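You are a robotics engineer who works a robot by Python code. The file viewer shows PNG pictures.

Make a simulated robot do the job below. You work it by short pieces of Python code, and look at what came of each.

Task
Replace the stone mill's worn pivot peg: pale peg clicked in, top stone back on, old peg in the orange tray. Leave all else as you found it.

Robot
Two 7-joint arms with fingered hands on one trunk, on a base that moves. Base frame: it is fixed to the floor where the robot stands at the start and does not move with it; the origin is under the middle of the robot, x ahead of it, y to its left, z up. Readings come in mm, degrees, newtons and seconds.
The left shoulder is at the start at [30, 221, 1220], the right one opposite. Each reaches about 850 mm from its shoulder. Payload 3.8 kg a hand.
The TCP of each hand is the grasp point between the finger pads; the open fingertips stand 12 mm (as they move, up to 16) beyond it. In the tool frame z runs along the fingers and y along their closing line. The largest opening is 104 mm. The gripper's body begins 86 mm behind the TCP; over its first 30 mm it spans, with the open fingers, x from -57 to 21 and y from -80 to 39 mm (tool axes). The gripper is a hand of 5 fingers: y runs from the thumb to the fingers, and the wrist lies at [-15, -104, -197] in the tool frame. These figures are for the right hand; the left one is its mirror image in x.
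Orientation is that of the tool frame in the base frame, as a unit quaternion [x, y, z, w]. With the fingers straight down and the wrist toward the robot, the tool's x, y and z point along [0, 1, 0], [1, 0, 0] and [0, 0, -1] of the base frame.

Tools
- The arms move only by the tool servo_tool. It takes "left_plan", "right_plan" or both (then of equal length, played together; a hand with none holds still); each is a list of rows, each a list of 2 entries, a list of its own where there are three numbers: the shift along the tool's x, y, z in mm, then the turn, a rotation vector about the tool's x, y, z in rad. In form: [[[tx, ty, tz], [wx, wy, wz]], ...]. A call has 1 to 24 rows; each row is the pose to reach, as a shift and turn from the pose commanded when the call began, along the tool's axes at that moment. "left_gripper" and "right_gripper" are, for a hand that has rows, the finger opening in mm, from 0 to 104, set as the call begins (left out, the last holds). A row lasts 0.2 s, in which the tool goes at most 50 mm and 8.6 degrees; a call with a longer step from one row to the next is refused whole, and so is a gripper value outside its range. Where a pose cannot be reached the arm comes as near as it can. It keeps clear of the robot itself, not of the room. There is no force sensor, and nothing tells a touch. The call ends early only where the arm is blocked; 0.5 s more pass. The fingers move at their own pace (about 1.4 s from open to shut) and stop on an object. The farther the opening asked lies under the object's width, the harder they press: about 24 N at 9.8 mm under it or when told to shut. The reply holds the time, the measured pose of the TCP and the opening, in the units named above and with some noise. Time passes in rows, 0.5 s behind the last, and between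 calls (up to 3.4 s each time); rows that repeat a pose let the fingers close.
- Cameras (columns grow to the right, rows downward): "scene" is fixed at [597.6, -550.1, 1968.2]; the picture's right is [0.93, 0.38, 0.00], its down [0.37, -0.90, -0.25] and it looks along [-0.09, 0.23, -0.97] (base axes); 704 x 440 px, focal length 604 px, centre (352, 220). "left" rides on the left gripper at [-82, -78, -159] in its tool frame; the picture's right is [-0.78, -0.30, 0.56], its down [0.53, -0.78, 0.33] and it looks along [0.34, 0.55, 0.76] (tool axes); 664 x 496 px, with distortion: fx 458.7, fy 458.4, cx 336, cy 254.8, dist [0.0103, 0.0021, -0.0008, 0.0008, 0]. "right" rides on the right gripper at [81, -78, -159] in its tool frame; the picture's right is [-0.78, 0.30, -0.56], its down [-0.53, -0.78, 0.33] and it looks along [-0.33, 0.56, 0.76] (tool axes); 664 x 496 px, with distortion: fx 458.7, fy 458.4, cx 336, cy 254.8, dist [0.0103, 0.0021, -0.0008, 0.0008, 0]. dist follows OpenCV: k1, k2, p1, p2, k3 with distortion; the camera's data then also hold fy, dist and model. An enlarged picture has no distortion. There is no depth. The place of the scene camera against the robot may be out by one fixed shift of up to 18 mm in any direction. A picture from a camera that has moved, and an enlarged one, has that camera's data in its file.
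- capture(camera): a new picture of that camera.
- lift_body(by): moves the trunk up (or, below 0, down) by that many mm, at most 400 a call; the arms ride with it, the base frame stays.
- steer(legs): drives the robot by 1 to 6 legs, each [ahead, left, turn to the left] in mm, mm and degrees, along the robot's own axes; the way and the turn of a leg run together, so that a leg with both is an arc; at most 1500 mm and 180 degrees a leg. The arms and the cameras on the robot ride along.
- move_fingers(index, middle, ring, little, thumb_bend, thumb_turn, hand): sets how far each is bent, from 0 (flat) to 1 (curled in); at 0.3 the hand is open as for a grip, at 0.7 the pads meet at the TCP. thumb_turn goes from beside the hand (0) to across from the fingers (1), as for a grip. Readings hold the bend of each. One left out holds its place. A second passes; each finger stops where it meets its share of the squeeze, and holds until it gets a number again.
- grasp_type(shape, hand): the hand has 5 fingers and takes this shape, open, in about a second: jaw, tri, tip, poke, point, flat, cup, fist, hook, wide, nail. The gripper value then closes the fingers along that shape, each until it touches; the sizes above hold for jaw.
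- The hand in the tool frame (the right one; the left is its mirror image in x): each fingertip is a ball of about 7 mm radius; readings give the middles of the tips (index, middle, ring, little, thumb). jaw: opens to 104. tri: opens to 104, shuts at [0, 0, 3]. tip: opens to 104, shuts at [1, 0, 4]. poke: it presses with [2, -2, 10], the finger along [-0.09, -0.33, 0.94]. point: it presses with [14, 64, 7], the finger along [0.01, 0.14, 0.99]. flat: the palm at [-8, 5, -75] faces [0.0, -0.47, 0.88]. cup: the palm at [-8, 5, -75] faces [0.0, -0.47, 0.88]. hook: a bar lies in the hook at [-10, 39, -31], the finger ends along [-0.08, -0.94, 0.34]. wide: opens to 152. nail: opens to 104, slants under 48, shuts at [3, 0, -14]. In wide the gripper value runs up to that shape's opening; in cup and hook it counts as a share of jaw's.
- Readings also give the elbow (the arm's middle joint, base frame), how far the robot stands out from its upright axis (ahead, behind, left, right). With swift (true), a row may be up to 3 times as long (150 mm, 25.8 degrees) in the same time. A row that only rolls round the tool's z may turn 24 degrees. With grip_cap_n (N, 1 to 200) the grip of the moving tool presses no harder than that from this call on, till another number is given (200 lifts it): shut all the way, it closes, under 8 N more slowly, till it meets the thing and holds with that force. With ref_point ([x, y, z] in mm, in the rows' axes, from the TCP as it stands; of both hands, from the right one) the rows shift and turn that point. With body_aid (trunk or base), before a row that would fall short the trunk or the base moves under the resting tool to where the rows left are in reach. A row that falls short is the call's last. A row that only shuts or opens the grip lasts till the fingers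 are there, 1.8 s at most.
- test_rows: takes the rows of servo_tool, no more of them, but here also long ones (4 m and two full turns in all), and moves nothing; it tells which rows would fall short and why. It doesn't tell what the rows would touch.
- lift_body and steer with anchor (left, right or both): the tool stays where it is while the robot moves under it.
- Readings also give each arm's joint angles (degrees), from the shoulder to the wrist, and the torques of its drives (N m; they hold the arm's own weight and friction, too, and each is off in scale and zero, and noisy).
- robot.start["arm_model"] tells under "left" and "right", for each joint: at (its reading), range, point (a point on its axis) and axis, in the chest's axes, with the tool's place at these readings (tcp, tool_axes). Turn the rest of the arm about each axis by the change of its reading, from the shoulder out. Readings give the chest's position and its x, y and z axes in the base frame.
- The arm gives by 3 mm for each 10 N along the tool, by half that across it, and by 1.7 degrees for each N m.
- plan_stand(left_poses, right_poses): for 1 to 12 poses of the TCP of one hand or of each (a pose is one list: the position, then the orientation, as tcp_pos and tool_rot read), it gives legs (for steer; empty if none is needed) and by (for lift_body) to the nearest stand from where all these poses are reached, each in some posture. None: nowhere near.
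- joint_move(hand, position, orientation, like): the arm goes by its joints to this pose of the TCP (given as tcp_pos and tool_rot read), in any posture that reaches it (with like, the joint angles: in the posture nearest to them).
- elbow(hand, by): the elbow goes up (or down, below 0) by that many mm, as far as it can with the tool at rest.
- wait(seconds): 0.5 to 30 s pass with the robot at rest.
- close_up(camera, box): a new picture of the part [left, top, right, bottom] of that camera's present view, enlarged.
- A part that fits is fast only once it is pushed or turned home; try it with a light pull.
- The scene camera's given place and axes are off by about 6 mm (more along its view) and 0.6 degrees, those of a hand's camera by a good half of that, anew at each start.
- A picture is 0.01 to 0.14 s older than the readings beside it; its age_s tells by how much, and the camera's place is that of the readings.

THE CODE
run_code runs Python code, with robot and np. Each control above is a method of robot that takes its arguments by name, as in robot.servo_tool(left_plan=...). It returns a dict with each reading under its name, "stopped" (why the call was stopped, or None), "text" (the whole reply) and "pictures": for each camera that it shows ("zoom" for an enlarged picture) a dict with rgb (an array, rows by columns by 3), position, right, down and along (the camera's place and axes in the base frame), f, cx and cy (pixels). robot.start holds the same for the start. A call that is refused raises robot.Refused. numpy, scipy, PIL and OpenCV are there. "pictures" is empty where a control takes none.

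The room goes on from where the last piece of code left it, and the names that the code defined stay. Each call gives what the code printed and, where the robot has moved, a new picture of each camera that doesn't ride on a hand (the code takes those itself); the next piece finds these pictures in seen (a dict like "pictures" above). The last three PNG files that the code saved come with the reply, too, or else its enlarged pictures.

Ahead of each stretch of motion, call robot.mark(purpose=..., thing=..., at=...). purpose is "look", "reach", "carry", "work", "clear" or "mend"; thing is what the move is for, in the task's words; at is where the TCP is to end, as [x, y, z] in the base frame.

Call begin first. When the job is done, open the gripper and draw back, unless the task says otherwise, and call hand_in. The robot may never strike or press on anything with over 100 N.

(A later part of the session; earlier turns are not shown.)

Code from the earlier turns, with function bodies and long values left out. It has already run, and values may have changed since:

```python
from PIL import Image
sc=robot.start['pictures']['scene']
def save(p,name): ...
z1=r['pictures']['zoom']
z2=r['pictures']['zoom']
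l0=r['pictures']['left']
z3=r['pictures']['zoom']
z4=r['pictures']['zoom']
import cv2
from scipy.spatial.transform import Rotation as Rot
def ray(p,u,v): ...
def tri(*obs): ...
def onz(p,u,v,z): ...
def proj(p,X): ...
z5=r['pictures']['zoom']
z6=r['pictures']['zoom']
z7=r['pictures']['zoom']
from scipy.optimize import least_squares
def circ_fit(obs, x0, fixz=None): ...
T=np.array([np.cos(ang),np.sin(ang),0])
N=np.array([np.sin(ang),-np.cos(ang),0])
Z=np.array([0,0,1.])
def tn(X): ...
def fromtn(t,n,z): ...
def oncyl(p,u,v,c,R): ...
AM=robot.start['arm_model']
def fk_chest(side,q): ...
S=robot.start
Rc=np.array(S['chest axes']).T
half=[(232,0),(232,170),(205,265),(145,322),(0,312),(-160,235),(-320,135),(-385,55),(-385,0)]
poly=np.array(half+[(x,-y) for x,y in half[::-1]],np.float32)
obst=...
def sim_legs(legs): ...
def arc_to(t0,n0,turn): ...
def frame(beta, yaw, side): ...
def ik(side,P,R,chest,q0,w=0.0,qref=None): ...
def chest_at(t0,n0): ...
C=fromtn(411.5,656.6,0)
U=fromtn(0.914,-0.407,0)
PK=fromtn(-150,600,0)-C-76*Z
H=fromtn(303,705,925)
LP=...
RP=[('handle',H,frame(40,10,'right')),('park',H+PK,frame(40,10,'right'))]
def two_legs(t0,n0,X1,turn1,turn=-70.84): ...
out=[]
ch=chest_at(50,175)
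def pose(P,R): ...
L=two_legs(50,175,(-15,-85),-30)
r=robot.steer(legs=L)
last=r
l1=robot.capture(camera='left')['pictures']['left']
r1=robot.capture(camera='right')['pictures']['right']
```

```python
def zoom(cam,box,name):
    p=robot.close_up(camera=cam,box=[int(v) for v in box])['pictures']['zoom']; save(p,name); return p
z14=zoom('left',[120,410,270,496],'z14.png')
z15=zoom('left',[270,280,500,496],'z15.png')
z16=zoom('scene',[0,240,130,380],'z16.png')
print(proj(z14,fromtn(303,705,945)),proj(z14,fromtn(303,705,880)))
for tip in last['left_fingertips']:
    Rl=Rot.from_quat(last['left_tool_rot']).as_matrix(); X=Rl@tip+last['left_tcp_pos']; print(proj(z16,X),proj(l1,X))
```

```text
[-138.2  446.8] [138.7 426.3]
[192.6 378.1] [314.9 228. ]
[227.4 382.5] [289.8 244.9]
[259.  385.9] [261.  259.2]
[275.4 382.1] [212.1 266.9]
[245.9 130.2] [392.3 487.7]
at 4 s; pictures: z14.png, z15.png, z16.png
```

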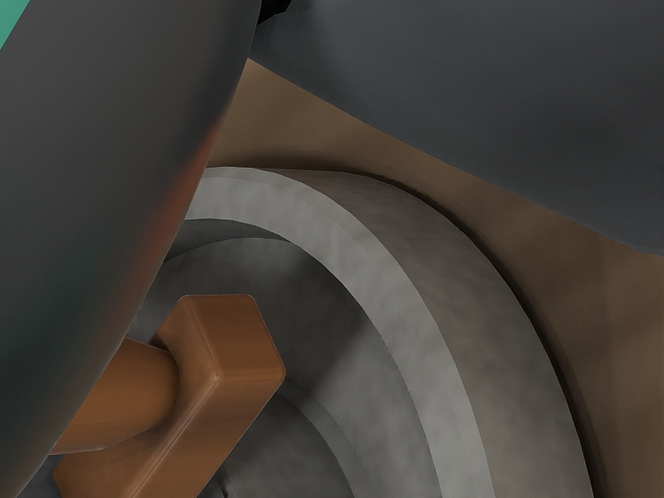

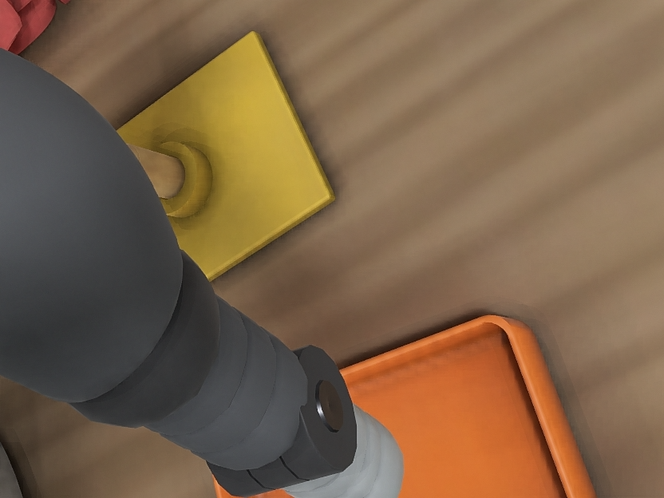

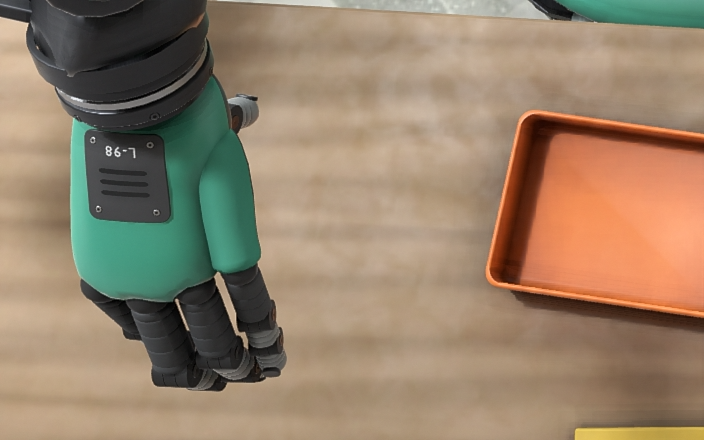

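```python
CAMI={'scene':0,'left':1,'right':2}
OBS=[]   # (kind,cam,pic,u,v,name,sigma_mm)
PTS={}; CIR={}; CEN={}; KNOWN={}
def addp(cam,p,u,v,name,s=0.8): OBS.append(('p',cam,p,u,v,name,s,ray(p,u,v)))
def addc(cam,p,uvs,name,s=0.8):
    for u,v in uvs: OBS.append(('c',cam,p,u,v,name,s,ray(p,u,v)))
def addk(cam,p,u,v,X,s=1.5): OBS.append(('k',cam,p,u,v,np.array(X,float),s,ray(p,u,v)))
def cray(cam,p,od,cp):
    c=cp[CAMI[cam]]; B=np.c_[p['right'],p['down'],p['along']]
    return od[0]+B@c[:3], od[1]+np.cross(B@c[3:]*1e-3,od[1])
CP=np.zeros((3,6))
def solve(verbose=True):
    global CP
    pn=list(PTS); cn=list(CIR); en=list(CEN)
    x0=np.concatenate([CP.ravel()]+[PTS[k] for k in pn]+[CIR[k][1:] for k in cn]+[CEN[k] for k in en]).astype(float)
    def unpack(x):
        cp=x[:18].reshape(3,6); i=18; P={};Cc={};E={}
        for k in pn: P[k]=x[i:i+3]; i+=3
        for k in cn: Cc[k]=[CIR[k][0],x[i],x[i+1]]; i+=2
        for k in en: E[k]=x[i:i+2]; i+=2
        return cp,P,Cc,E
    def res(x,split=False):
        cp,P,Cc,E=unpack(x); out=[]
        for kind,cam,p,u,v,nm,s,od in OBS:
            o,d=cray(cam,p,od,cp)
            if kind in 'pk':
                X=P[nm] if kind=='p' else nm; e=X-o; e=e-d*(e@d)/(d@d); out.append(np.array([e@p['right'],e@p['down']])/s)
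            else:
                c,z,rr=Cc[nm]; Q=o+d*(z-o[2])/d[2]; rv=Q[:2]-E[c]; n=np.linalg.norm(rv); dr=d[:2]@rv/n
                out.append(np.array([(n-rr)*abs(d[2])/np.hypot(d[2],dr)/s]))
        if split: return out
        pri=cp/np.array([[10,10,12,7,7,7],[2.5,2.5,3.5,4.5,4.5,4.5],[2.5,2.5,3.5,4.5,4.5,4.5]])
        return np.concatenate(out+[pri.ravel(),(x[18:]-x0[18:])/200])
    s=least_squares(res,x0,loss='soft_l1'); cp,P,Cc,E=unpack(s.x); CP=cp; PTS.update(P); CIR.update(Cc); CEN.update(E)
    if verbose:
        print('cams',cp.tolist() and np.round(cp,1).tolist())
        for k in pn: print(k,tn(P[k]))
        for k in cn: print(k,Cc[k][0],np.round(Cc[k][1:],1))
        for k in en: print(k,tn(np.r_[E[k],0])[:2])
        for o,e in zip(OBS,res(s.x,True)):
            if np.abs(e).max()>2: print('  big',o[1],o[3],o[4],o[5],np.round(e*o[6],1))
def cpic(cam,p):
    c=CP[CAMI[cam]]; B=np.c_[p['right'],p['down'],p['along']]; Rr=Rot.from_rotvec(B@c[3:]*1e-3).as_matrix(); q=dict(p)
    q['position']=p['position']+B@c[:3]
    for k in ('right','down','along'): q[k]=Rr@p[k]
    return q
def tips(rd,side): return np.array(rd[side+'_fingertips'])@Rot.from_quat(rd[side+'_tool_rot']).as_matrix().T+rd[side+'_tcp_pos']
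PTS.update(peg=np.array([382.5,-694.8,829]),hole=np.array([626.8,-452.9,892.5]),tc=np.array([863,-215,763.]),spout=np.array([756,-414,810.]),m1=np.array([298,-675,768.]),m2=np.array([336,-767,768.]),ca=fromtn(295,722,885))
addp('scene',z6,274,240,'peg'); addp('right',z4,516,362,'peg')
addp('scene',z1,372.5,180,'hole'); addp('right',z7,382,204,'hole')
addp('scene',sc,538,267,'tc',2); addp('left',l0,457,73,'tc',2)
addp('scene',z1,541,206,'spout',1.5); addp('right',z3,277,33,'spout',1.5)
addp('scene',z2,274,284,'m1',1); addp('left',z15,333,196,'m1',1)
addp('scene',z2,266,417,'m2',1); addp('left',z15,254,32,'m2',1)
addp('scene',z5,181,359,'ca',1); addp('left',z14,187,297,'ca',1)
CEN['mill']=np.array([603.5,-486.3]); CIR['side']=['mill',896,78.7]; CIR['basin']=['mill',808,133]
addc('scene',z1,[(216,215),(327,102),(248,136),(249,292)],'side')
addc('scene',z5,[(388,90),(410,210),(480,330),(580,415)],'side')
addc('right',z7,[(230,215),(240,290),(265,370),(238,150)],'side')
addc('scene',z1,[(149,220),(322,45),(200,97),(445,97)],'basin')
addc('right',z3,[(112,200),(140,110),(140,320),(230,425)],'basin')
addc('left',z14,[(320,186),(400,255),(455,350),(487,470)],'basin',1.5)
addk('scene',z16,243,113,tips(last,'left')[4],2.5)
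solve()
z17=zoom('left',[260,180,380,280],'z17.png'); z18=zoom('right',[320,180,440,280],'z18.png')
from PIL import ImageDraw
def overlay(cam,p,name,pts=(),circles=(),balls=()):
    q=cpic(cam,p); im=Image.fromarray(p['rgb']); d=ImageDraw.Draw(im)
    for X in pts:
        u,v=proj(q,X); d.line([u-5,v,u+5,v],fill='red'); d.line([u,v-5,u,v+5],fill='red')
    for c,z,rr in circles:
        for a in np.linspace(0,6.283,90):
            u,v=proj(q,[c[0]+rr*np.cos(a),c[1]+rr*np.sin(a),z]); d.ellipse([u-1,v-1,u+1,v+1],fill='lime')
    for X in balls:
        u,v=proj(q,X); rr=7*q['f']/((X-q['position'])@q['along']); d.ellipse([u-rr,v-rr,u+rr,v+rr],outline='cyan')
    im.save(name)
overlay('left',z17,'z17.png',balls=tips(last,'left')); overlay('right',z18,'z18.png',balls=tips(last,'right')); overlay('scene',z16,'z16.png',balls=tips(last,'left'))
```

```text
cams [[1.3, 4.2, 0.3, -3.2, 0.3, -0.6], [-0.6, 0.0, -2.7, -0.9, -2.6, -1.9], [0.8, 1.1, 7.7, -0.1, -0.7, 2.5]]
peg [136.1 789.2 820.1]
hole [447.4 639.3 884.9]
tc [751.5 489.8 755.8]
spout [583.  645.5 803.2]
m1 [ 63.6 743.8 768. ]
m2 [ 70.9 841.5 768.9]
ca [297.4 729.  872.1]
side mill [886.1  79.5]
basin mill [799.8 135. ]
mill [414.9 664.9]
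  big right 140 110 basin [-2.]
at 4 s; pictures: z17.png, z18.png, z16.png
```

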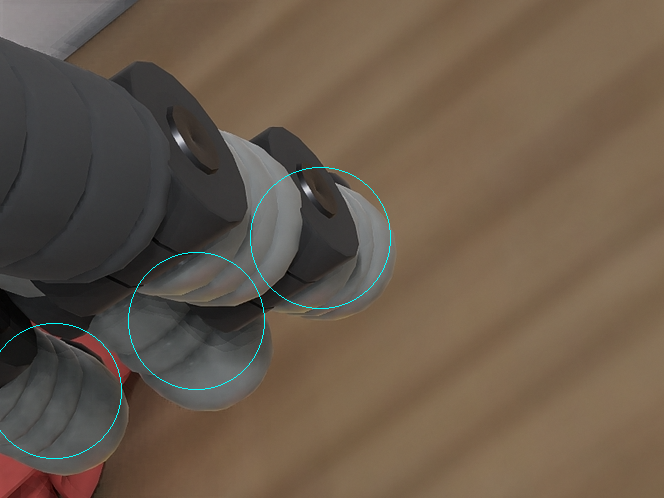

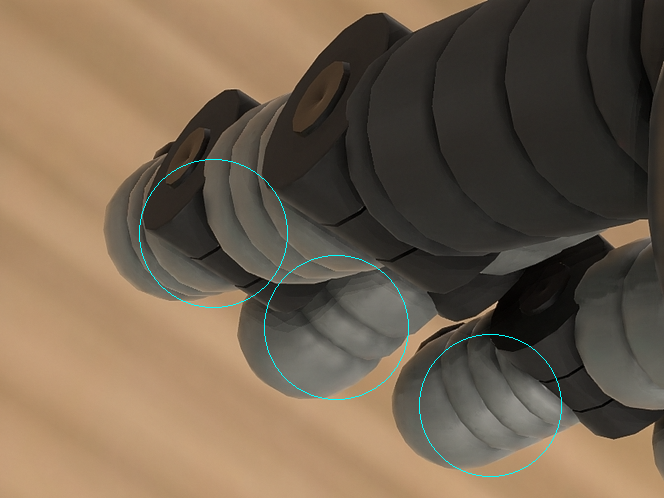

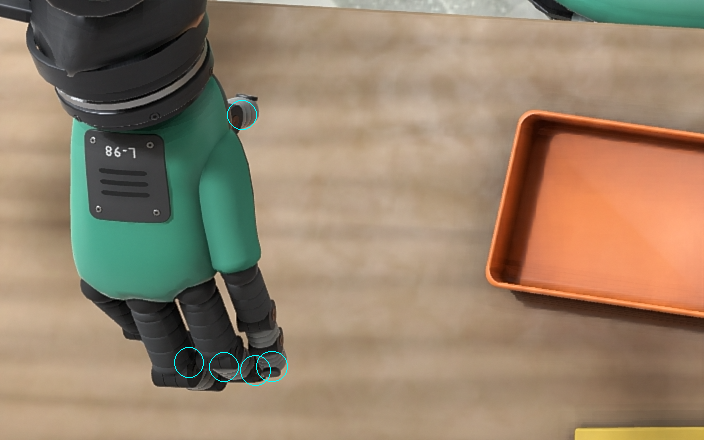

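```python
from scipy.spatial.transform import Slerp
from scipy.interpolate import CubicSpline, PchipInterpolator
CMD={}
def sync(rd,sides=('left','right')):
    for s in sides: CMD[s]=(np.array(rd[s+'_tcp_pos'],float),Rot.from_quat(rd[s+'_tool_rot']).as_matrix())
sync(last)
def curve(wps,smooth=True):
    # dense curve through waypoints [(P,R)], parameter = effort (mm, 1 deg ~ 5.8 mm)
    P=np.array([w[0] for w in wps]); Rs=Rot.from_matrix([w[1] for w in wps])
    d=[max(np.linalg.norm(P[i+1]-P[i]),5.8*np.degrees((Rs[i].inv()*Rs[i+1]).magnitude()),1e-3) for i in range(len(P)-1)]
    s=np.r_[0,np.cumsum(d)]; ss=np.linspace(0,s[-1],400)
    PP=PchipInterpolator(s,P)(ss) if (smooth and len(P)>2) else np.c_[[np.interp(ss,s,P[:,k]) for k in range(3)]].T
    RR=Slerp(s,Rs)(np.clip(ss,0,s[-1]))
    e=np.r_[0,np.cumsum(np.maximum(np.maximum(np.linalg.norm(np.diff(PP,axis=0),axis=1),5.8*np.degrees((RR[:-1].inv()*RR[1:]).magnitude())),1e-6))]
    return e,PP,RR
def profile(n,ra=2.5,rd=3.0):
    k=np.arange(n)+0.5; v=np.minimum(1,np.minimum(k/ra,(n-k)/rd)); return np.cumsum(v)/v.sum()
def nrows(L,vmax,ra=2.5,rd=3.0):
    for n in range(1,60):
        if np.diff(np.r_[0,profile(n,ra,rd)]).max()*L<=vmax: return n
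def sample(cv,n,ra=2.5,rd=3.0):
    e,PP,RR=cv; t=np.clip(profile(n,ra,rd)*e[-1],0,e[-1])
    return list(zip(np.c_[[np.interp(t,e,PP[:,k]) for k in range(3)]].T,Slerp(e,RR)(t).as_matrix()))
def rows(side,poses):
    P0,R0=CMD[side]
    return [[[float(v) for v in R0.T@(P-P0)],[float(v) for v in Rot.from_matrix(R0.T@R).as_rotvec()]] for P,R in poses]
def plan(left=None,right=None,vmax=42,ra=2.5,rd=3.0):
    cv={s:curve([CMD[s]]+w) for s,w in (('left',left),('right',right)) if w}
    n=max(nrows(c[0][-1],vmax,ra,rd) for c in cv.values())
    return {s:sample(c,n,ra,rd) for s,c in cv.items()}
def brief(r,sides=('left','right')):
    print('t',r['time_s'],'stopped',r['stopped'],'chest',r['chest position'])
    for s in sides:
        print(s,'tn',tn(np.array(r[s+'_tcp_pos'])),'err',tn(np.array(r[s+'_tcp_pos'])-CMD[s][0]),'rot err',np.degrees(Rot.from_matrix(CMD[s][1].T@Rot.from_quat(r[s+'_tool_rot']).as_matrix()).as_rotvec()),'gap',r[s+'_finger_gap'],'q',r[s+'_joint angles'],'tau',r[s+'_joint torques'])
def test(pl):
    r=robot.test_rows(**{s+'_plan':rows(s,p) for s,p in pl.items()}); print(len(list(pl.values())[0]),'rows:',r['text'])
def go(pl,**kw):
    global last
    r=robot.servo_tool(**{s+'_plan':rows(s,p) for s,p in pl.items()},**kw); last=r
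    for s,p in pl.items(): CMD[s]=p[-1]
    brief(r,tuple(pl))
    txt=[l for l in r['text'].split('\n') if not any(l.startswith(k) for k in ('time_s','left_','right_','trunk travel','robot x','stands out','chest'))]
    if txt: print('TEXT',txt)
    return r
C=np.r_[CEN['mill'],0]
RL=frame(60,24,'left'); U=np.cross(Z,RL[:,1])
GL=C+22*U+875*Z
preL=GL-105*RL[:,2]+10*Z
plL=plan(left=[(fromtn(280,630,1060),frame(30,12,'left')),(preL,RL)]); test(plL)
print([tn(p[0]) for p in plL['left']])
RR_=frame(40,10,'right'); H=fromtn(306,712,915)
preR=H-110*RR_[:,2]
plR=plan(right=[(preR,RR_)]); test(plR); print(tn(preR))
```

```text
17 rows: every row is in reach
left fingertips at the last pose, as now bent (base frame): [[727.0, -462.0, 941.0], [734.0, -457.0, 926.0], [743.0, -450.0, 914.0], [759.0, -431.0, 910.0], [650.0, -374.0, 937.0]]
[array([ -33.7,  658.9, 1050.3]), array([  -8.9,  656.1, 1052.4]), array([  32.5,  651.7, 1055.1]), array([  74. ,  647.4, 1057.1]), array([ 115.5,  643.4, 1058.5]), array([ 157. ,  639.6, 1059.4]), array([ 198.6,  636. , 1059.8]), array([ 240.2,  632.8, 1060. ]), array([ 281.9,  629.9, 1060. ]), array([ 323.1,  627.3, 1054.8]), array([ 362.6,  625. , 1041.6]), array([ 399.8,  623.1, 1022.9]), array([ 435.1,  621.6, 1000.7]), array([468.9, 620.3, 976.3]), array([496.4, 619.5, 954.9]), array([512.7, 619.1, 941.9]), array([518.1, 619. , 937.5])]
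17 rows: right hand would fall short: row 10, 11, 12, 13, 14, 15, 16, 17 (row 10: the arm would meet the other arm; short by 5.0 mm and 0.0 degrees; another posture of the arm reaches the last pose; with body_aid the robot looks for a place from which the rows are in reach)
right fingertips at the last pose, as now bent (base frame): [[495.0, -656.0, 1002.0], [484.0, -663.0, 990.0], [471.0, -670.0, 982.0], [449.0, -680.0, 987.0], [433.0, -556.0, 998.0]]
[236.4 724.3 999.3]
at 4 s; pictures: scene
```

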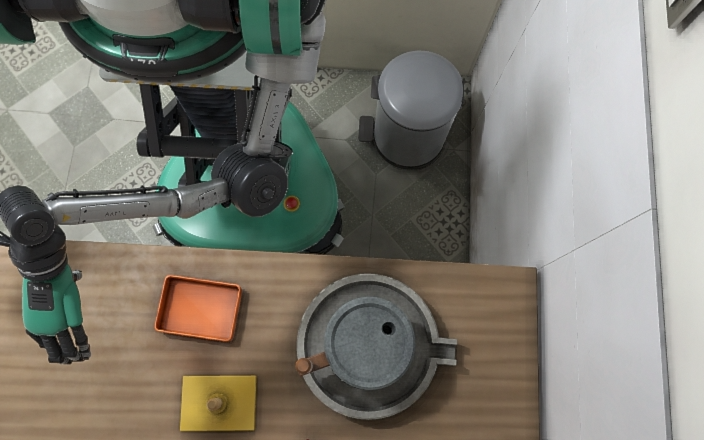

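```python
pl=plan(left=[(fromtn(280,630,1060),frame(30,12,'left')),(preL,RL)],right=[(preR,RR_)]); test(pl)
PK=fromtn(-150,610,0)-C-76*Z
pl2={'left':[pl['left'][5],pl['left'][10],(preL,RL),(GL,RL),(GL+60*Z,RL),(GL+PK+136*Z,RL),(GL+PK,RL)],'right':[pl['right'][5],pl['right'][10],(preR,RR_),(H,RR_),(H+60*Z,RR_),(H+PK+136*Z,RR_),(H+PK,RR_)]}
test(pl2)
```

```text
17 rows: every row is in reach
left fingertips at the last pose, as now bent (base frame): [[727.0, -462.0, 941.0], [734.0, -457.0, 926.0], [743.0, -450.0, 914.0], [759.0, -431.0, 910.0], [650.0, -374.0, 937.0]]
right fingertips at the last pose, as now bent (base frame): [[495.0, -656.0, 1002.0], [484.0, -663.0, 990.0], [471.0, -670.0, 982.0], [449.0, -680.0, 987.0], [433.0, -556.0, 998.0]]
7 rows: every row is in reach
left fingertips at the last pose, as now bent (base frame): [[109.0, -657.0, 802.0], [116.0, -652.0, 787.0], [125.0, -645.0, 775.0], [140.0, -626.0, 771.0], [32.0, -568.0, 798.0]]
right fingertips at the last pose, as now bent (base frame): [[5.0, -754.0, 840.0], [-6.0, -760.0, 829.0], [-19.0, -768.0, 821.0], [-41.0, -778.0, 826.0], [-57.0, -654.0, 837.0]]
at 4 s; pictures: scene
```

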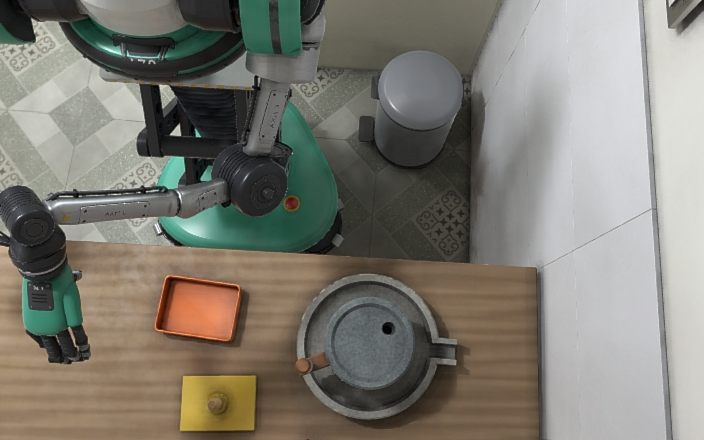

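```python
robot.mark(purpose='reach',thing='top stone of the mill',at=[float(v) for v in GL])
r=robot.grasp_type(shape='wide',hand='left'); print(r['left_bend'],r['left_fingertips'],r['left_finger_gap'])
r=go(pl,right_gripper=70); print(r['left_fingertips'],r['right_fingertips'],r['left_elbow'],r['right_elbow'])
rdA=r
l2=robot.capture(camera='left')['pictures']['left']; r2=robot.capture(camera='right')['pictures']['right']
save(l2,'l2.png'); save(r2,'r2.png')
```

```text
[0.15, 0.17, 0.16, 0.05, 0.0, 1.0] [[-5.6, 81.7, -12.8], [10.5, 82.0, -12.0], [27.8, 80.0, -13.5], [44.7, 73.7, -33.1], [-0.1, -82.7, -14.0]] 149.9
t 10.9 stopped None chest [99.5, -138.3, 1222.3]
left tn [519.3 618.9 936.7] err [ 1.2 -0.1 -0.8] rot err [-0.2  0.1  0.1] gap 151.5 q [2.3, 25.7, 44.4, 88.4, 80.4, -75.5, 4.3] tau [6.65, 9.27, 4.37, 6.75, 0.96, 0.44, -0.12]
right tn [237.7 726.8 999.2] err [ 1.3  2.5 -0.1] rot err [ 0.1  0.3 -0. ] gap 70.3 q [63.3, 7.2, -62.4, 78.0, 46.0, -51.3, 65.0] tau [15.82, -2.56, 6.56, 5.44, -0.16, 0.9, -0.17]
TEXT ["left joints allow a turn about the tool's z of: [80.0, -140.0]", "right joints allow a turn about the tool's z of: [80.0, -30.0]"]
[[-6.8, 81.7, -13.8], [11.0, 83.1, -13.0], [28.1, 83.1, -16.9], [45.3, 77.2, -37.4], [-0.1, -83.7, -15.1]] [[6.4, 42.1, 4.1], [-10.8, 43.1, 3.6], [-27.7, 44.4, 1.0], [-42.2, 42.8, -13.0], [-0.7, -43.4, 2.7]] [463.0, -68.9, 962.4] [-18.5, -495.1, 1080.8]
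at 11 s; pictures: scene, l2.png, r2.png
```

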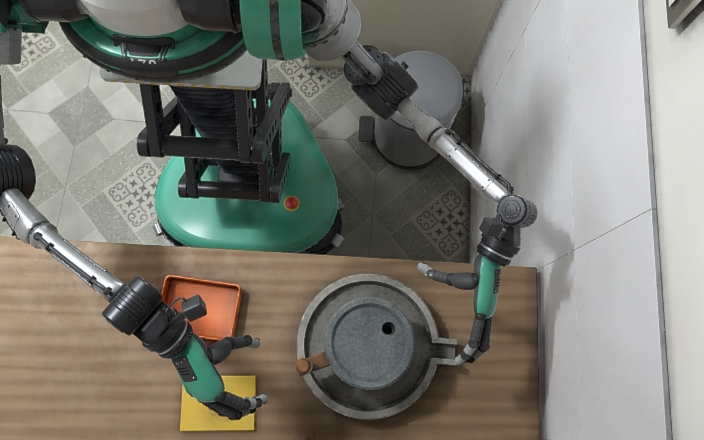

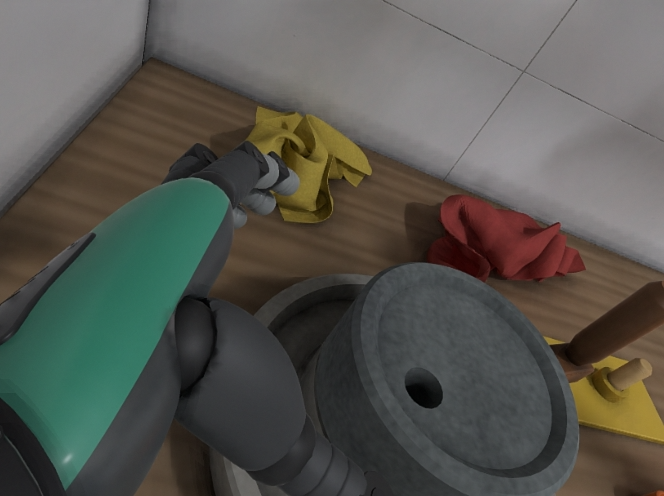

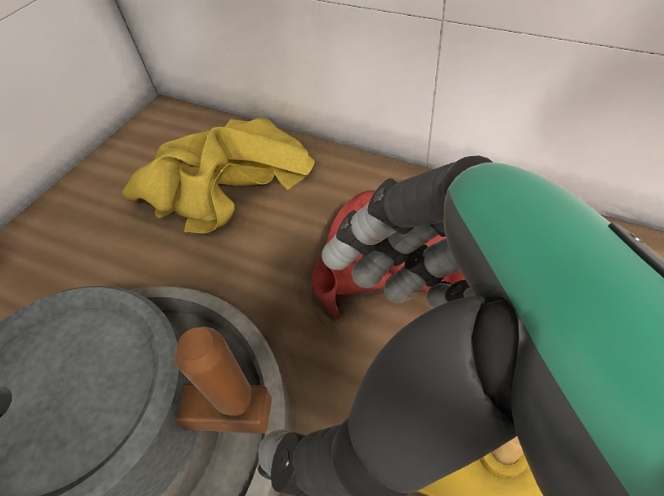

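```python
sync(rdA)
z19=zoom('left',[290,250,620,496],'z19.png')
z20=zoom('left',[520,270,664,410],'z20.png')
z21=zoom('right',[0,270,300,496],'z21.png')
```

```text
at 11 s; pictures: z19.png, z20.png, z21.png
```

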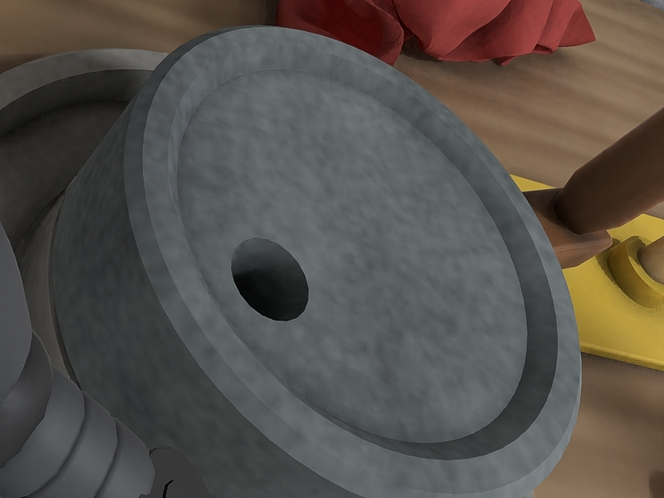

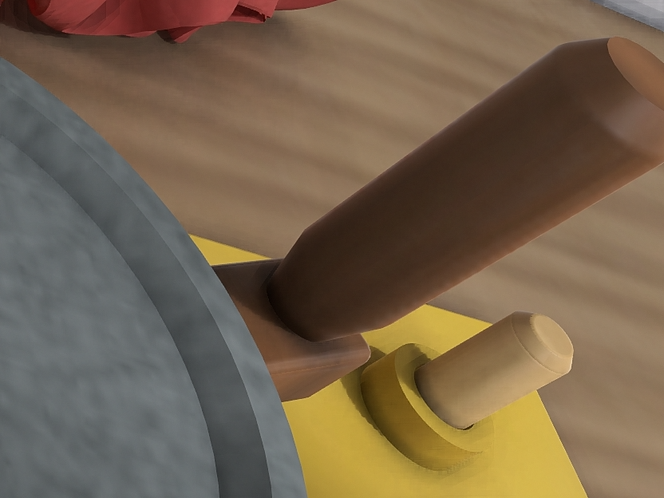

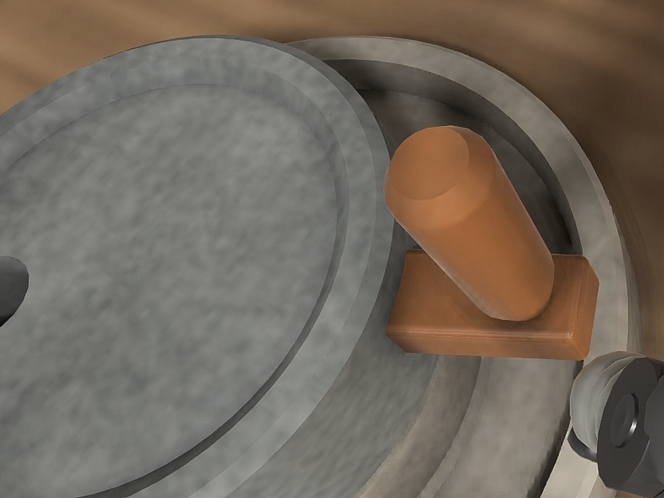

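```python
z22=zoom('scene',[400,250,520,380],'z22.png')
z23=zoom('scene',[210,325,330,425],'z23.png')
z24=zoom('right',[150,310,300,450],'z24.png')
```

```text
at 11 s; pictures: z22.png, z23.png, z24.png
```

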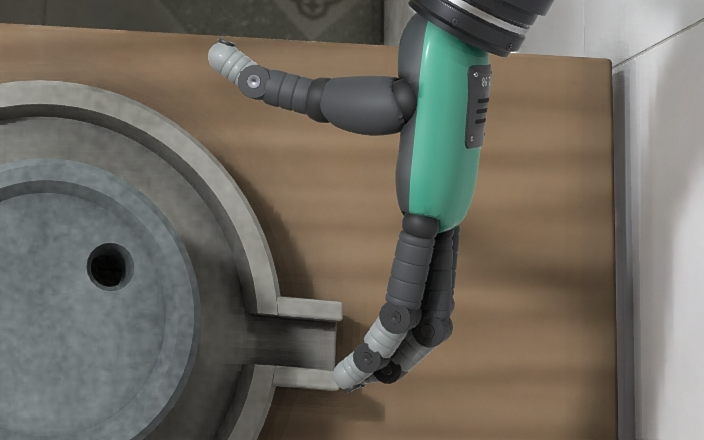

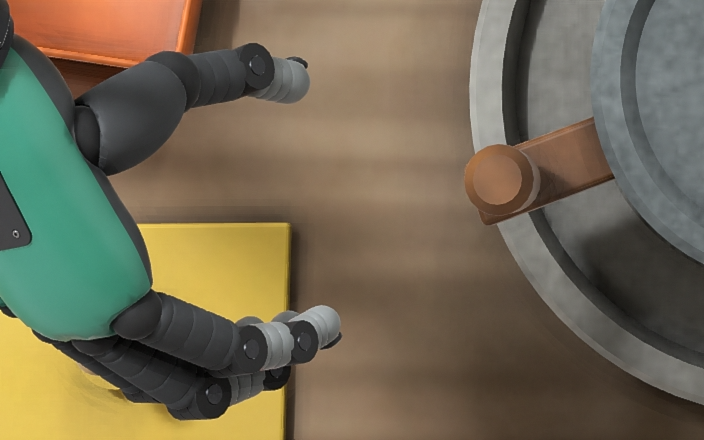

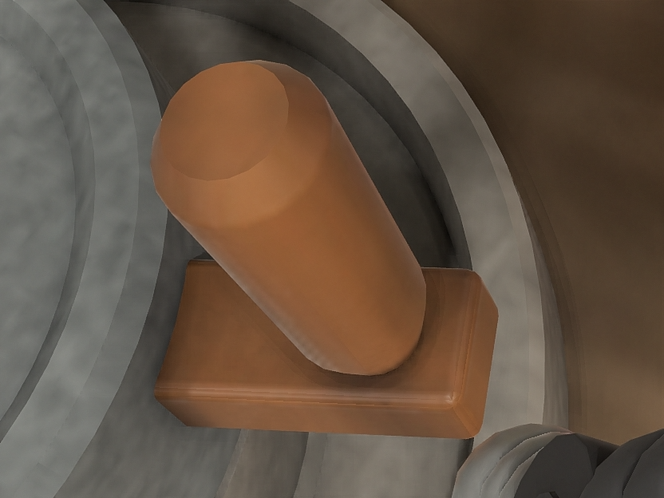

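```python
tl=tips(rdA,'left'); trr=tips(rdA,'right')
addk('scene',z22,222,58,tl[4],1.2); addk('scene',z22,347,376,tl[0],1.2); addk('scene',z23,291,84,trr[4],1.2); addk('scene',z23,323,323,trr[0],1.2)
addk('right',r2,337,254,trr[0],1.2); addk('right',r2,368,273,trr[1],1.2); addk('right',r2,398,288,trr[2],1.2)
addk('left',l2,286,183,tl[0],1.2)
PTS.update(htop=fromtn(306,712,950),cb=fromtn(290,705,872),cc=fromtn(290,705,856),m3=fromtn(205,745,765))
addp('scene',z5,203,271,'htop',0.5); addp('right',z24,223,120,'htop',0.5); addp('left',z20,641,73,'htop',1.0)
addp('left',z20,552,340,'peg',0.5); addp('left',z19,270,279,'hole',0.6); addp('scene',z22,110,266,'hole',0.6)
addp('right',z24,470,271,'ca',1); addp('left',z20,361,336,'ca',1.5)
addp('right',z24,455,402,'cb',0.8); addp('left',z14,217,378,'cb',0.8); addp('right',z24,476,436,'cc',1); addp('left',z14,284,372,'cc',1)
addc('left',z19,[(124,170),(135,240),(160,300),(200,360),(260,425)],'side',0.7)
addc('right',z21,[(392,200),(385,270),(360,335),(320,405)],'side',0.7)
CIR['topo']=['mill',890,76]; CIR['floor']=['mill',885,62]; CIR['seam']=['mill',830,79]
addc('left',z19,[(143,160),(155,225),(185,295),(260,26),(400,68),(500,165)],'topo',0.8)
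addc('right',z21,[(378,190),(365,270),(330,350)],'topo',0.8)
addc('left',z19,[(178,170),(200,105),(280,70),(400,110),(490,210),(527,330),(500,415),(430,443)],'floor',0.7)
addc('right',z21,[(200,84),(100,108),(300,115),(337,200)],'floor',0.7)
addc('scene',z5,[(480,80),(500,180),(560,280),(660,355)],'floor',0.7)
addc('left',z19,[(55,240),(62,330)],'seam',1); addc('right',z21,[(437,360),(420,420),(385,470)],'seam',1); addc('right',z7,[(95,300),(93,360),(101,420)],'seam',1)
solve()
cs=[(CEN['mill'],CIR[k][1],CIR[k][2]) for k in ('side','topo','floor','seam','basin')]
overlay('left',z19,'o1.png',circles=cs,pts=[PTS['hole']]); overlay('right',z21,'o2.png',circles=cs,pts=[PTS['htop'],PTS['ca'],PTS['cb']],balls=trr); overlay('scene',z22,'o3.png',circles=cs,balls=tl)
```

```text
cams [[-2.4, 2.0, -0.3, -5.9, 3.7, -2.5], [1.0, -0.7, -7.2, 1.6, -6.5, 0.6], [3.9, 1.0, 10.1, 1.0, -1.8, 1.6]]
peg [137.6 790.4 821.1]
hole [447.5 640.3 886.3]
tc [751.1 491.5 759.3]
spout [583.3 646.7 804.6]
m1 [ 64.1 745.3 766.5]
m2 [ 71.3 843.5 768.2]
ca [298.  729.4 875.6]
htop [307.7 713.1 962.6]
cb [288.5 708.4 875.6]
cc [288.2 708.4 856.9]
m3 [205. 745. 765.]
side mill [888.6  79.6]
basin mill [802.2 134.7]
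topo mill [893.6  76. ]
floor mill [887.6  62.1]
seam mill [832.   80.2]
mill [415.6 665.9]
  big right 140 110 basin [-2.9]
  big scene 291 84 [ 441.9 -570.8  996.7] [-2.4 -0.8]
  big left 361 336 ca [ -7.5 -15. ]
at 11 s; pictures: o1.png, o2.png, o3.png
```

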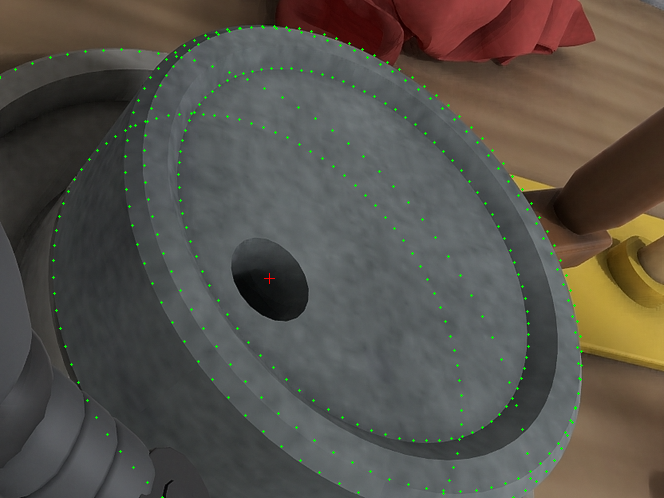

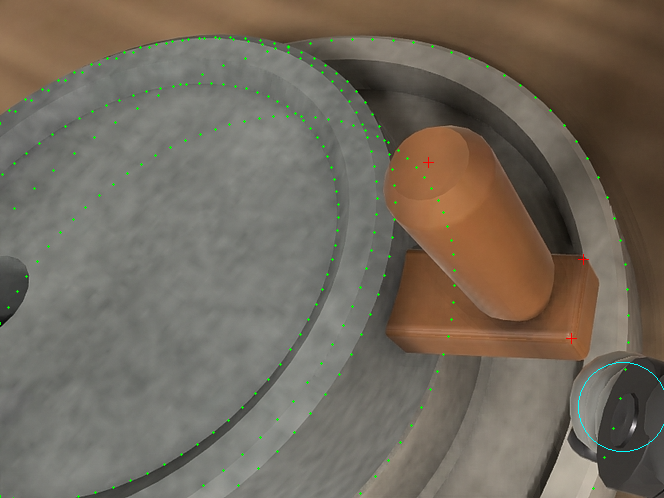

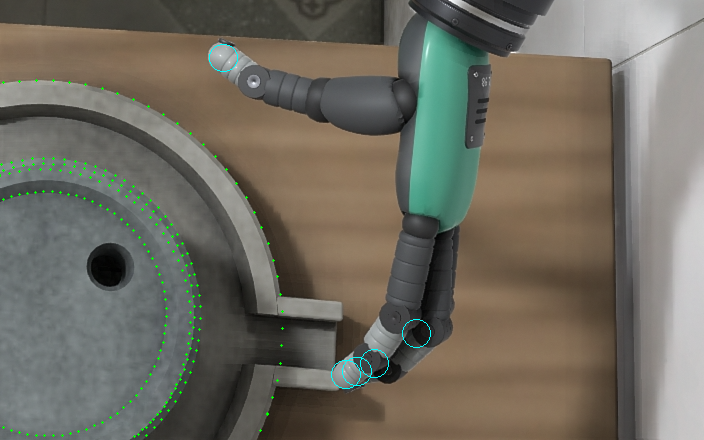

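```python
OBS[:]=[o for o in OBS if not (o[2] is z20 and isinstance(o[5],str) and o[5]=='ca')]; PTS.pop('m3'); solve(False)
C=np.r_[CEN['mill'],0]; W=RL[:,1]; HA=np.r_[PTS['htop'][:2],0]; print(tn(C),tn(HA))
GL=C+35*U-4*W+871*Z
RR_=frame(40,20,'right'); GR=HA-0.7*np.cross(Z,RR_[:,1])+906*Z
pl=plan(left=[(GL+35*U+14*Z,RL),(GL,RL)],right=[(GR-45*RR_[:,2],RR_),(GR,RR_)],vmax=22,ra=2,rd=4); test(pl)
robot.mark(purpose='reach',thing='top stone of the mill',at=[float(v) for v in GL])
r=go(pl,right_gripper=56); rdB=r; print(r['left_fingertips'],r['right_fingertips'])
z25=zoom('scene',[270,280,480,420],'z25.png')
l3=robot.capture(camera='left')['pictures']['left']; r3=robot.capture(camera='right')['pictures']['right']
save(l3,'l3.png'); save(r3,'r3.png')
for t_ in tips(r,'left'): print(np.linalg.norm((t_-C)[:2]).round(1),t_[2].round(1))
```

```text
[415.6 665.8   0. ] [307.8 713.1   0. ]
9 rows: every row is in reach
left fingertips at the last pose, as now bent (base frame): [[694.0, -520.0, 884.0], [701.0, -516.0, 869.0], [709.0, -508.0, 856.0], [724.0, -486.0, 851.0], [584.0, -396.0, 880.0]]
right fingertips at the last pose, as now bent (base frame): [[554.0, -602.0, 907.0], [544.0, -611.0, 896.0], [533.0, -620.0, 889.0], [517.0, -632.0, 890.0], [496.0, -539.0, 904.0]]
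t 13.1 stopped None chest [99.3, -138.3, 1222.2]
left tn [445.  647.1 873.3] err [-0.9 -0.8  2.3] rot err [-0.2  0.1  0.1] gap 151.5 q [2.0, 16.2, 36.6, 89.7, 74.6, -66.6, 0.8] tau [6.89, 6.64, 3.09, 7.22, 0.85, 0.33, -0.13]
right tn [305.2 712.2 906. ] err [-1.9 -1.1 -0. ] rot err [0.  0.1 0.1] gap 56.5 q [66.8, -5.0, -78.0, 53.1, 65.3, -32.5, 47.6] tau [16.04, -4.31, 5.86, 4.18, -0.08, 0.94, -0.13]
TEXT ["left joints allow a turn about the tool's z of: [80.0, -150.0]", "right joints allow a turn about the tool's z of: [50.0, -10.0]"]
[[-6.8, 81.7, -13.8], [11.0, 83.1, -13.0], [28.1, 83.1, -16.9], [45.3, 77.2, -37.4], [-0.1, -83.7, -15.1]] [[6.0, 35.5, 3.6], [-11.1, 35.3, 4.2], [-26.4, 36.4, -0.2], [-42.6, 38.0, -11.8], [0.4, -35.8, 2.6]]
87.9 886.4
93.4 870.6
100.5 857.7
115.1 853.1
100.7 880.7
at 13 s; pictures: scene, z25.png, l3.png, r3.png
```

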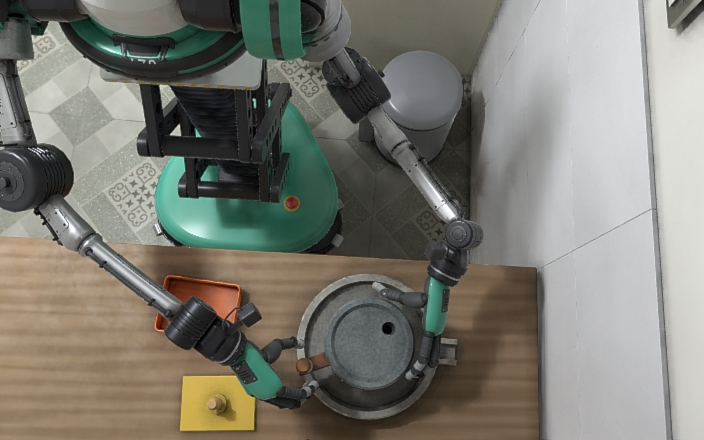

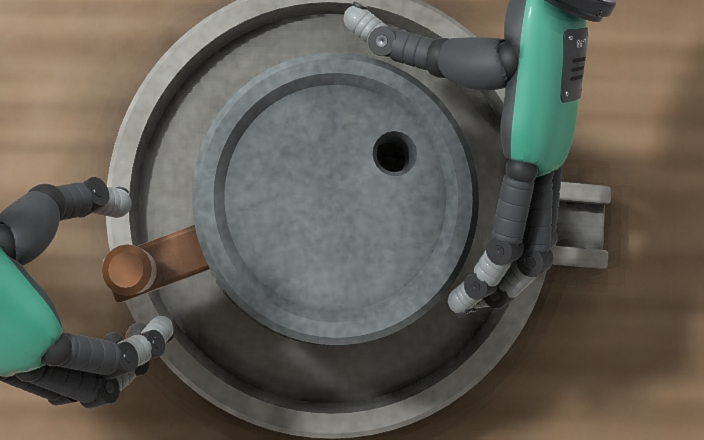

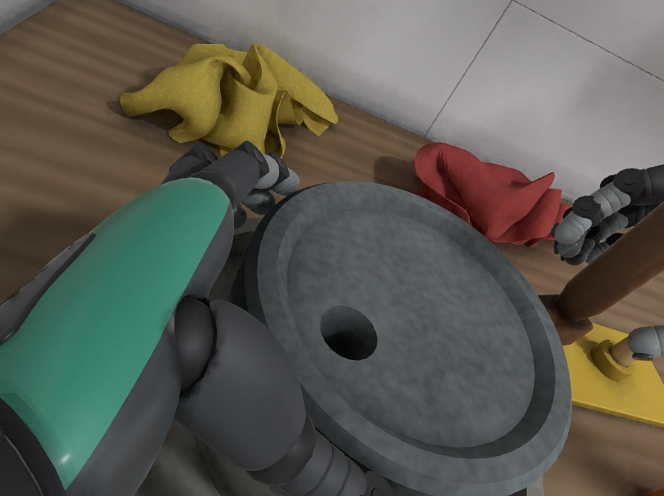

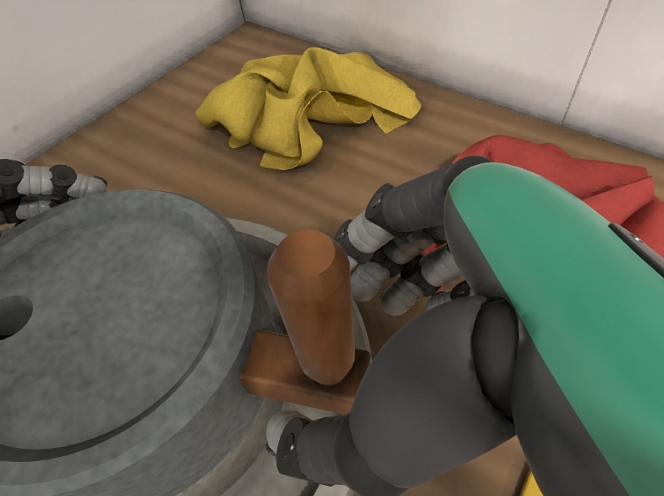

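```python
GL=GL-3.5*Z; GR=GR+1.0*T+0.5*N
robot.mark(purpose='reach',thing='top stone of the mill',at=[float(v) for v in GL])
r=go({'left':[(GL+1.5*Z,RL),(GL,RL),(GL,RL)],'right':[(GR,RR_)]*3},right_gripper=0)
r=go({'left':[(GL,RL)]},left_gripper=110); rdC=r
print(r['left_bend'],r['left_fingertips'],r['right_bend'],r['right_fingertips'])
for t_ in tips(r,'left'): print(np.linalg.norm((t_-C)[:2]).round(1),t_[2].round(1))
z26=zoom('scene',[270,280,480,420],'z26.png')
l4=robot.capture(camera='left')['pictures']['left']; r4=robot.capture(camera='right')['pictures']['right']
save(l4,'l4.png'); save(r4,'r4.png')
```

```text
t 14.2 stopped None chest [99.3, -137.7, 1222.7]
left tn [446.7 646.6 869.9] err [ 0.8 -1.3  2.4] rot err [-0.2  0.1  0.1] gap 151.5 q [2.1, 16.1, 36.5, 88.8, 74.8, -66.3, -0.1] tau [7.18, 6.42, 3.43, 7.21, 0.9, 0.31, -0.11]
right tn [306.5 711.9 906. ] err [-1.6 -1.9  0. ] rot err [0.  0.1 0.1] gap 30.0 q [67.8, -5.1, -79.7, 52.7, 66.8, -31.6, 48.1] tau [16.55, -3.78, 5.5, 4.0, -0.03, 0.84, -0.14]
TEXT ["left joints allow a turn about the tool's z of: [80.0, -150.0]", "right joints allow a turn about the tool's z of: [50.0, -10.0]"]
t 15.5 stopped None chest [99.0, -136.5, 1223.3]
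left tn [450.  647.6 868.6] err [ 4.1 -0.2  1.1] rot err [-0.6 -0.2 -0.2] gap 133.1 q [2.1, 16.1, 36.8, 88.7, 74.9, -66.2, 0.2] tau [5.7, 4.42, 0.96, 7.08, 0.9, -1.04, -0.18]
TEXT ["left joints allow a turn about the tool's z of: [80.0, -150.0]"]
[0.19, 0.23, 0.24, 0.19, 0.0, 1.0] [[-6.2, 76.1, -8.0], [11.4, 73.6, -5.3], [27.6, 68.3, -4.6], [43.3, 64.5, -25.3], [1.9, -74.3, -7.0]] [0.64, 0.63, 0.69, 0.7, 0.63, 1.0] [[7.5, 13.6, 3.3], [-11.0, 16.9, 3.8], [-27.4, 8.4, -0.3], [-42.3, 9.9, -11.6], [0.1, -16.0, 3.3]]
85.4 878.1
86.7 861.5
87.0 847.1
103.3 843.7
89.2 870.3
at 16 s; pictures: scene, z26.png, l4.png, r4.png
```

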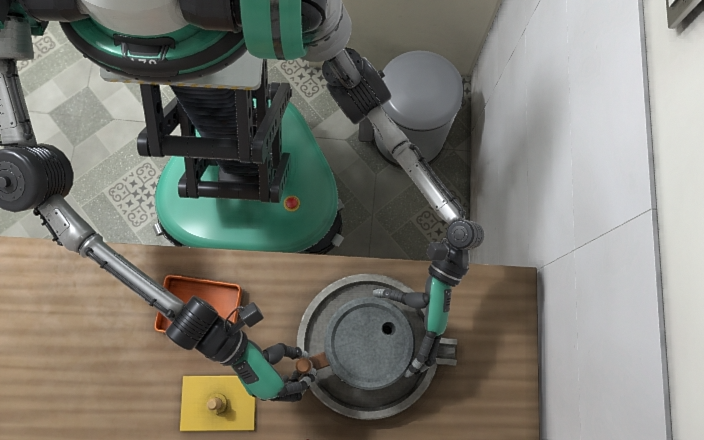

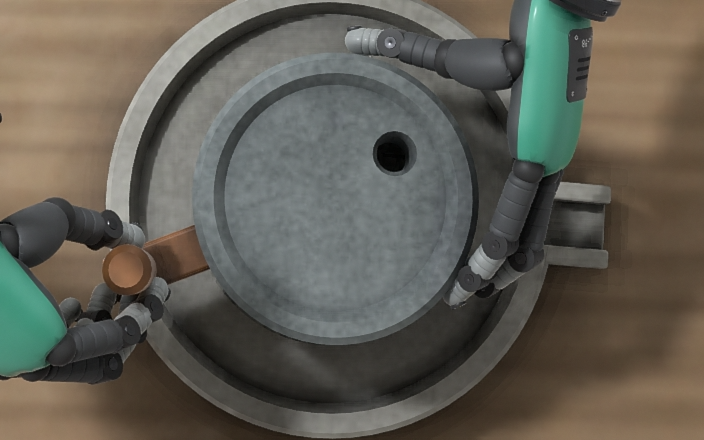

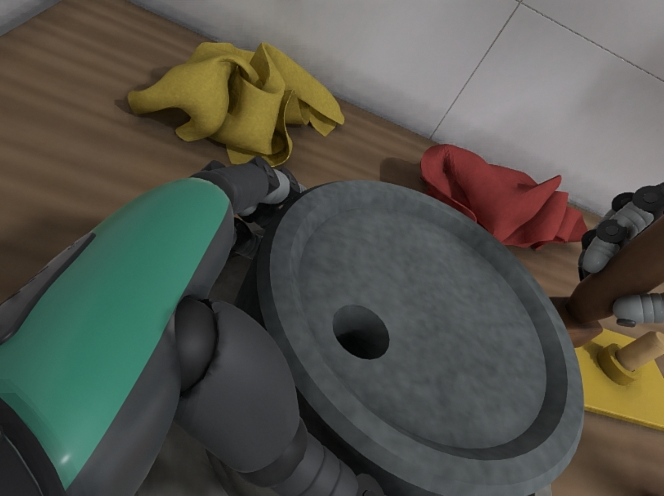

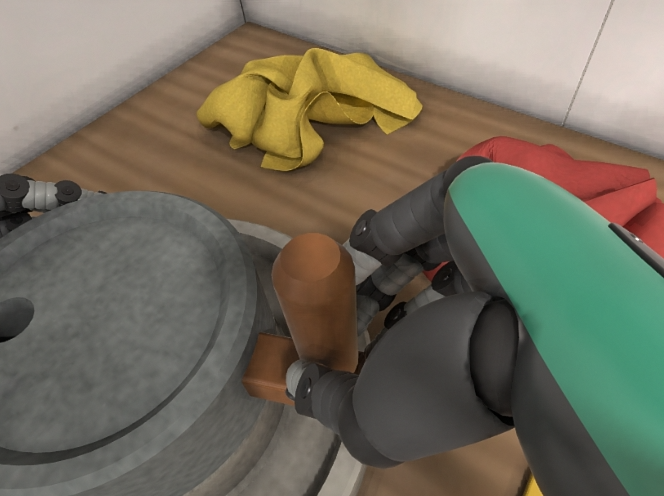

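```python
def jac(side,rd):
    Rc=np.array(rd['chest axes']).T; p,R,pts,ax=fk_chest(side,rd[side+'_joint angles'])
    return np.array([np.r_[Rc@np.cross(a,p-c)/1000,Rc@a] for a,c in zip(ax,pts)])
def dforce(side,rd,rd0):
    J=jac(side,rd); dt=np.array(rd[side+'_joint torques'])-rd0[side+'_joint torques']
    sg=np.array([.35,.35,.3,.25,.06,.06,.04]); A=np.r_[J/sg[:,None],np.diag([.01]*3+[.7]*3)]
    w=np.linalg.lstsq(A,np.r_[dt/sg,np.zeros(6)],rcond=None)[0]; return tn(w[:3]),np.round(tn(w[3:]),2).tolist()
print('left pushes',dforce('left',rdC,rdB),'right',dforce('right',rdC,rdB))
robot.mark(purpose='carry',thing='top stone of the mill',at=[float(v) for v in GL+PK])
dl=[(-1.5,0),(-2.5,2),(-2.5,6),(-2.5,11),(-2.5,15)]; dr=[(2.5,0),(4,1),(4,4),(4,8.5),(4,12.5)]
r=go({'left':[(GL+a*U+b*Z,RL) for a,b in dl],'right':[(GR+a*U+b*Z,RR_) for a,b in dr]}); rdD=r
print('left pushes',dforce('left',rdD,rdB),'right',dforce('right',rdD,rdB))
print(r['left_bend'],r['left_fingertips'],r['right_bend'],r['right_fingertips'])
z27=zoom('scene',[270,280,480,420],'z27.png')
l5=robot.capture(camera='left')['pictures']['left']; r5=robot.capture(camera='right')['pictures']['right']
save(l5,'l5.png'); save(r5,'r5.png')
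```

```text
left pushes (array([-5.8, -2.9, -0.5]), [0.2, 0.15, 0.1]) right (array([-2.5, -0.3,  2.2]), [-0.06, 0.05, -0.19])
t 17.1 stopped None chest [102.6, -137.6, 1222.3]
left tn [448.4 648.4 881.2] err [ 4.7 -0.6 -1.3] rot err [-0.2 -0.  -0.8] gap 130.8 q [1.8, 16.6, 36.7, 91.4, 73.9, -67.0, 3.5] tau [9.6, 5.68, 1.37, 9.09, 2.16, -0.01, -0.12]
right tn [312.3 711.3 914.2] err [ 0.5 -0.9 -4.3] rot err [ 0.1 -0.2  0.2] gap 12.2 q [70.7, -4.5, -83.5, 54.4, 67.9, -31.1, 52.1] tau [23.8, -7.04, 11.92, 6.55, 0.74, 3.42, 0.35]
TEXT ["left joints allow a turn about the tool's z of: [80.0, -160.0]", "right joints allow a turn about the tool's z of: [50.0, -10.0]"]
left pushes (array([-4. ,  2.7,  3.3]), [-0.15, -0.08, -0.42]) right (array([ 2.3,  4.7, 13.8]), [0.83, -0.04, 0.89])
[0.19, 0.22, 0.24, 0.19, 0.0, 1.0] [[-4.8, 75.6, -8.5], [12.0, 72.0, -4.7], [27.6, 68.3, -4.6], [43.3, 64.5, -25.3], [2.3, -71.4, -5.4]] [0.66, 0.62, 0.69, 0.7, 0.63, 1.0] [[6.3, 11.3, 3.9], [-11.9, 17.2, 5.1], [-28.2, 8.5, 1.4], [-42.3, 9.9, -11.6], [-3.4, -16.5, 2.5]]
at 17 s; pictures: scene, z27.png, l5.png, r5.png
```

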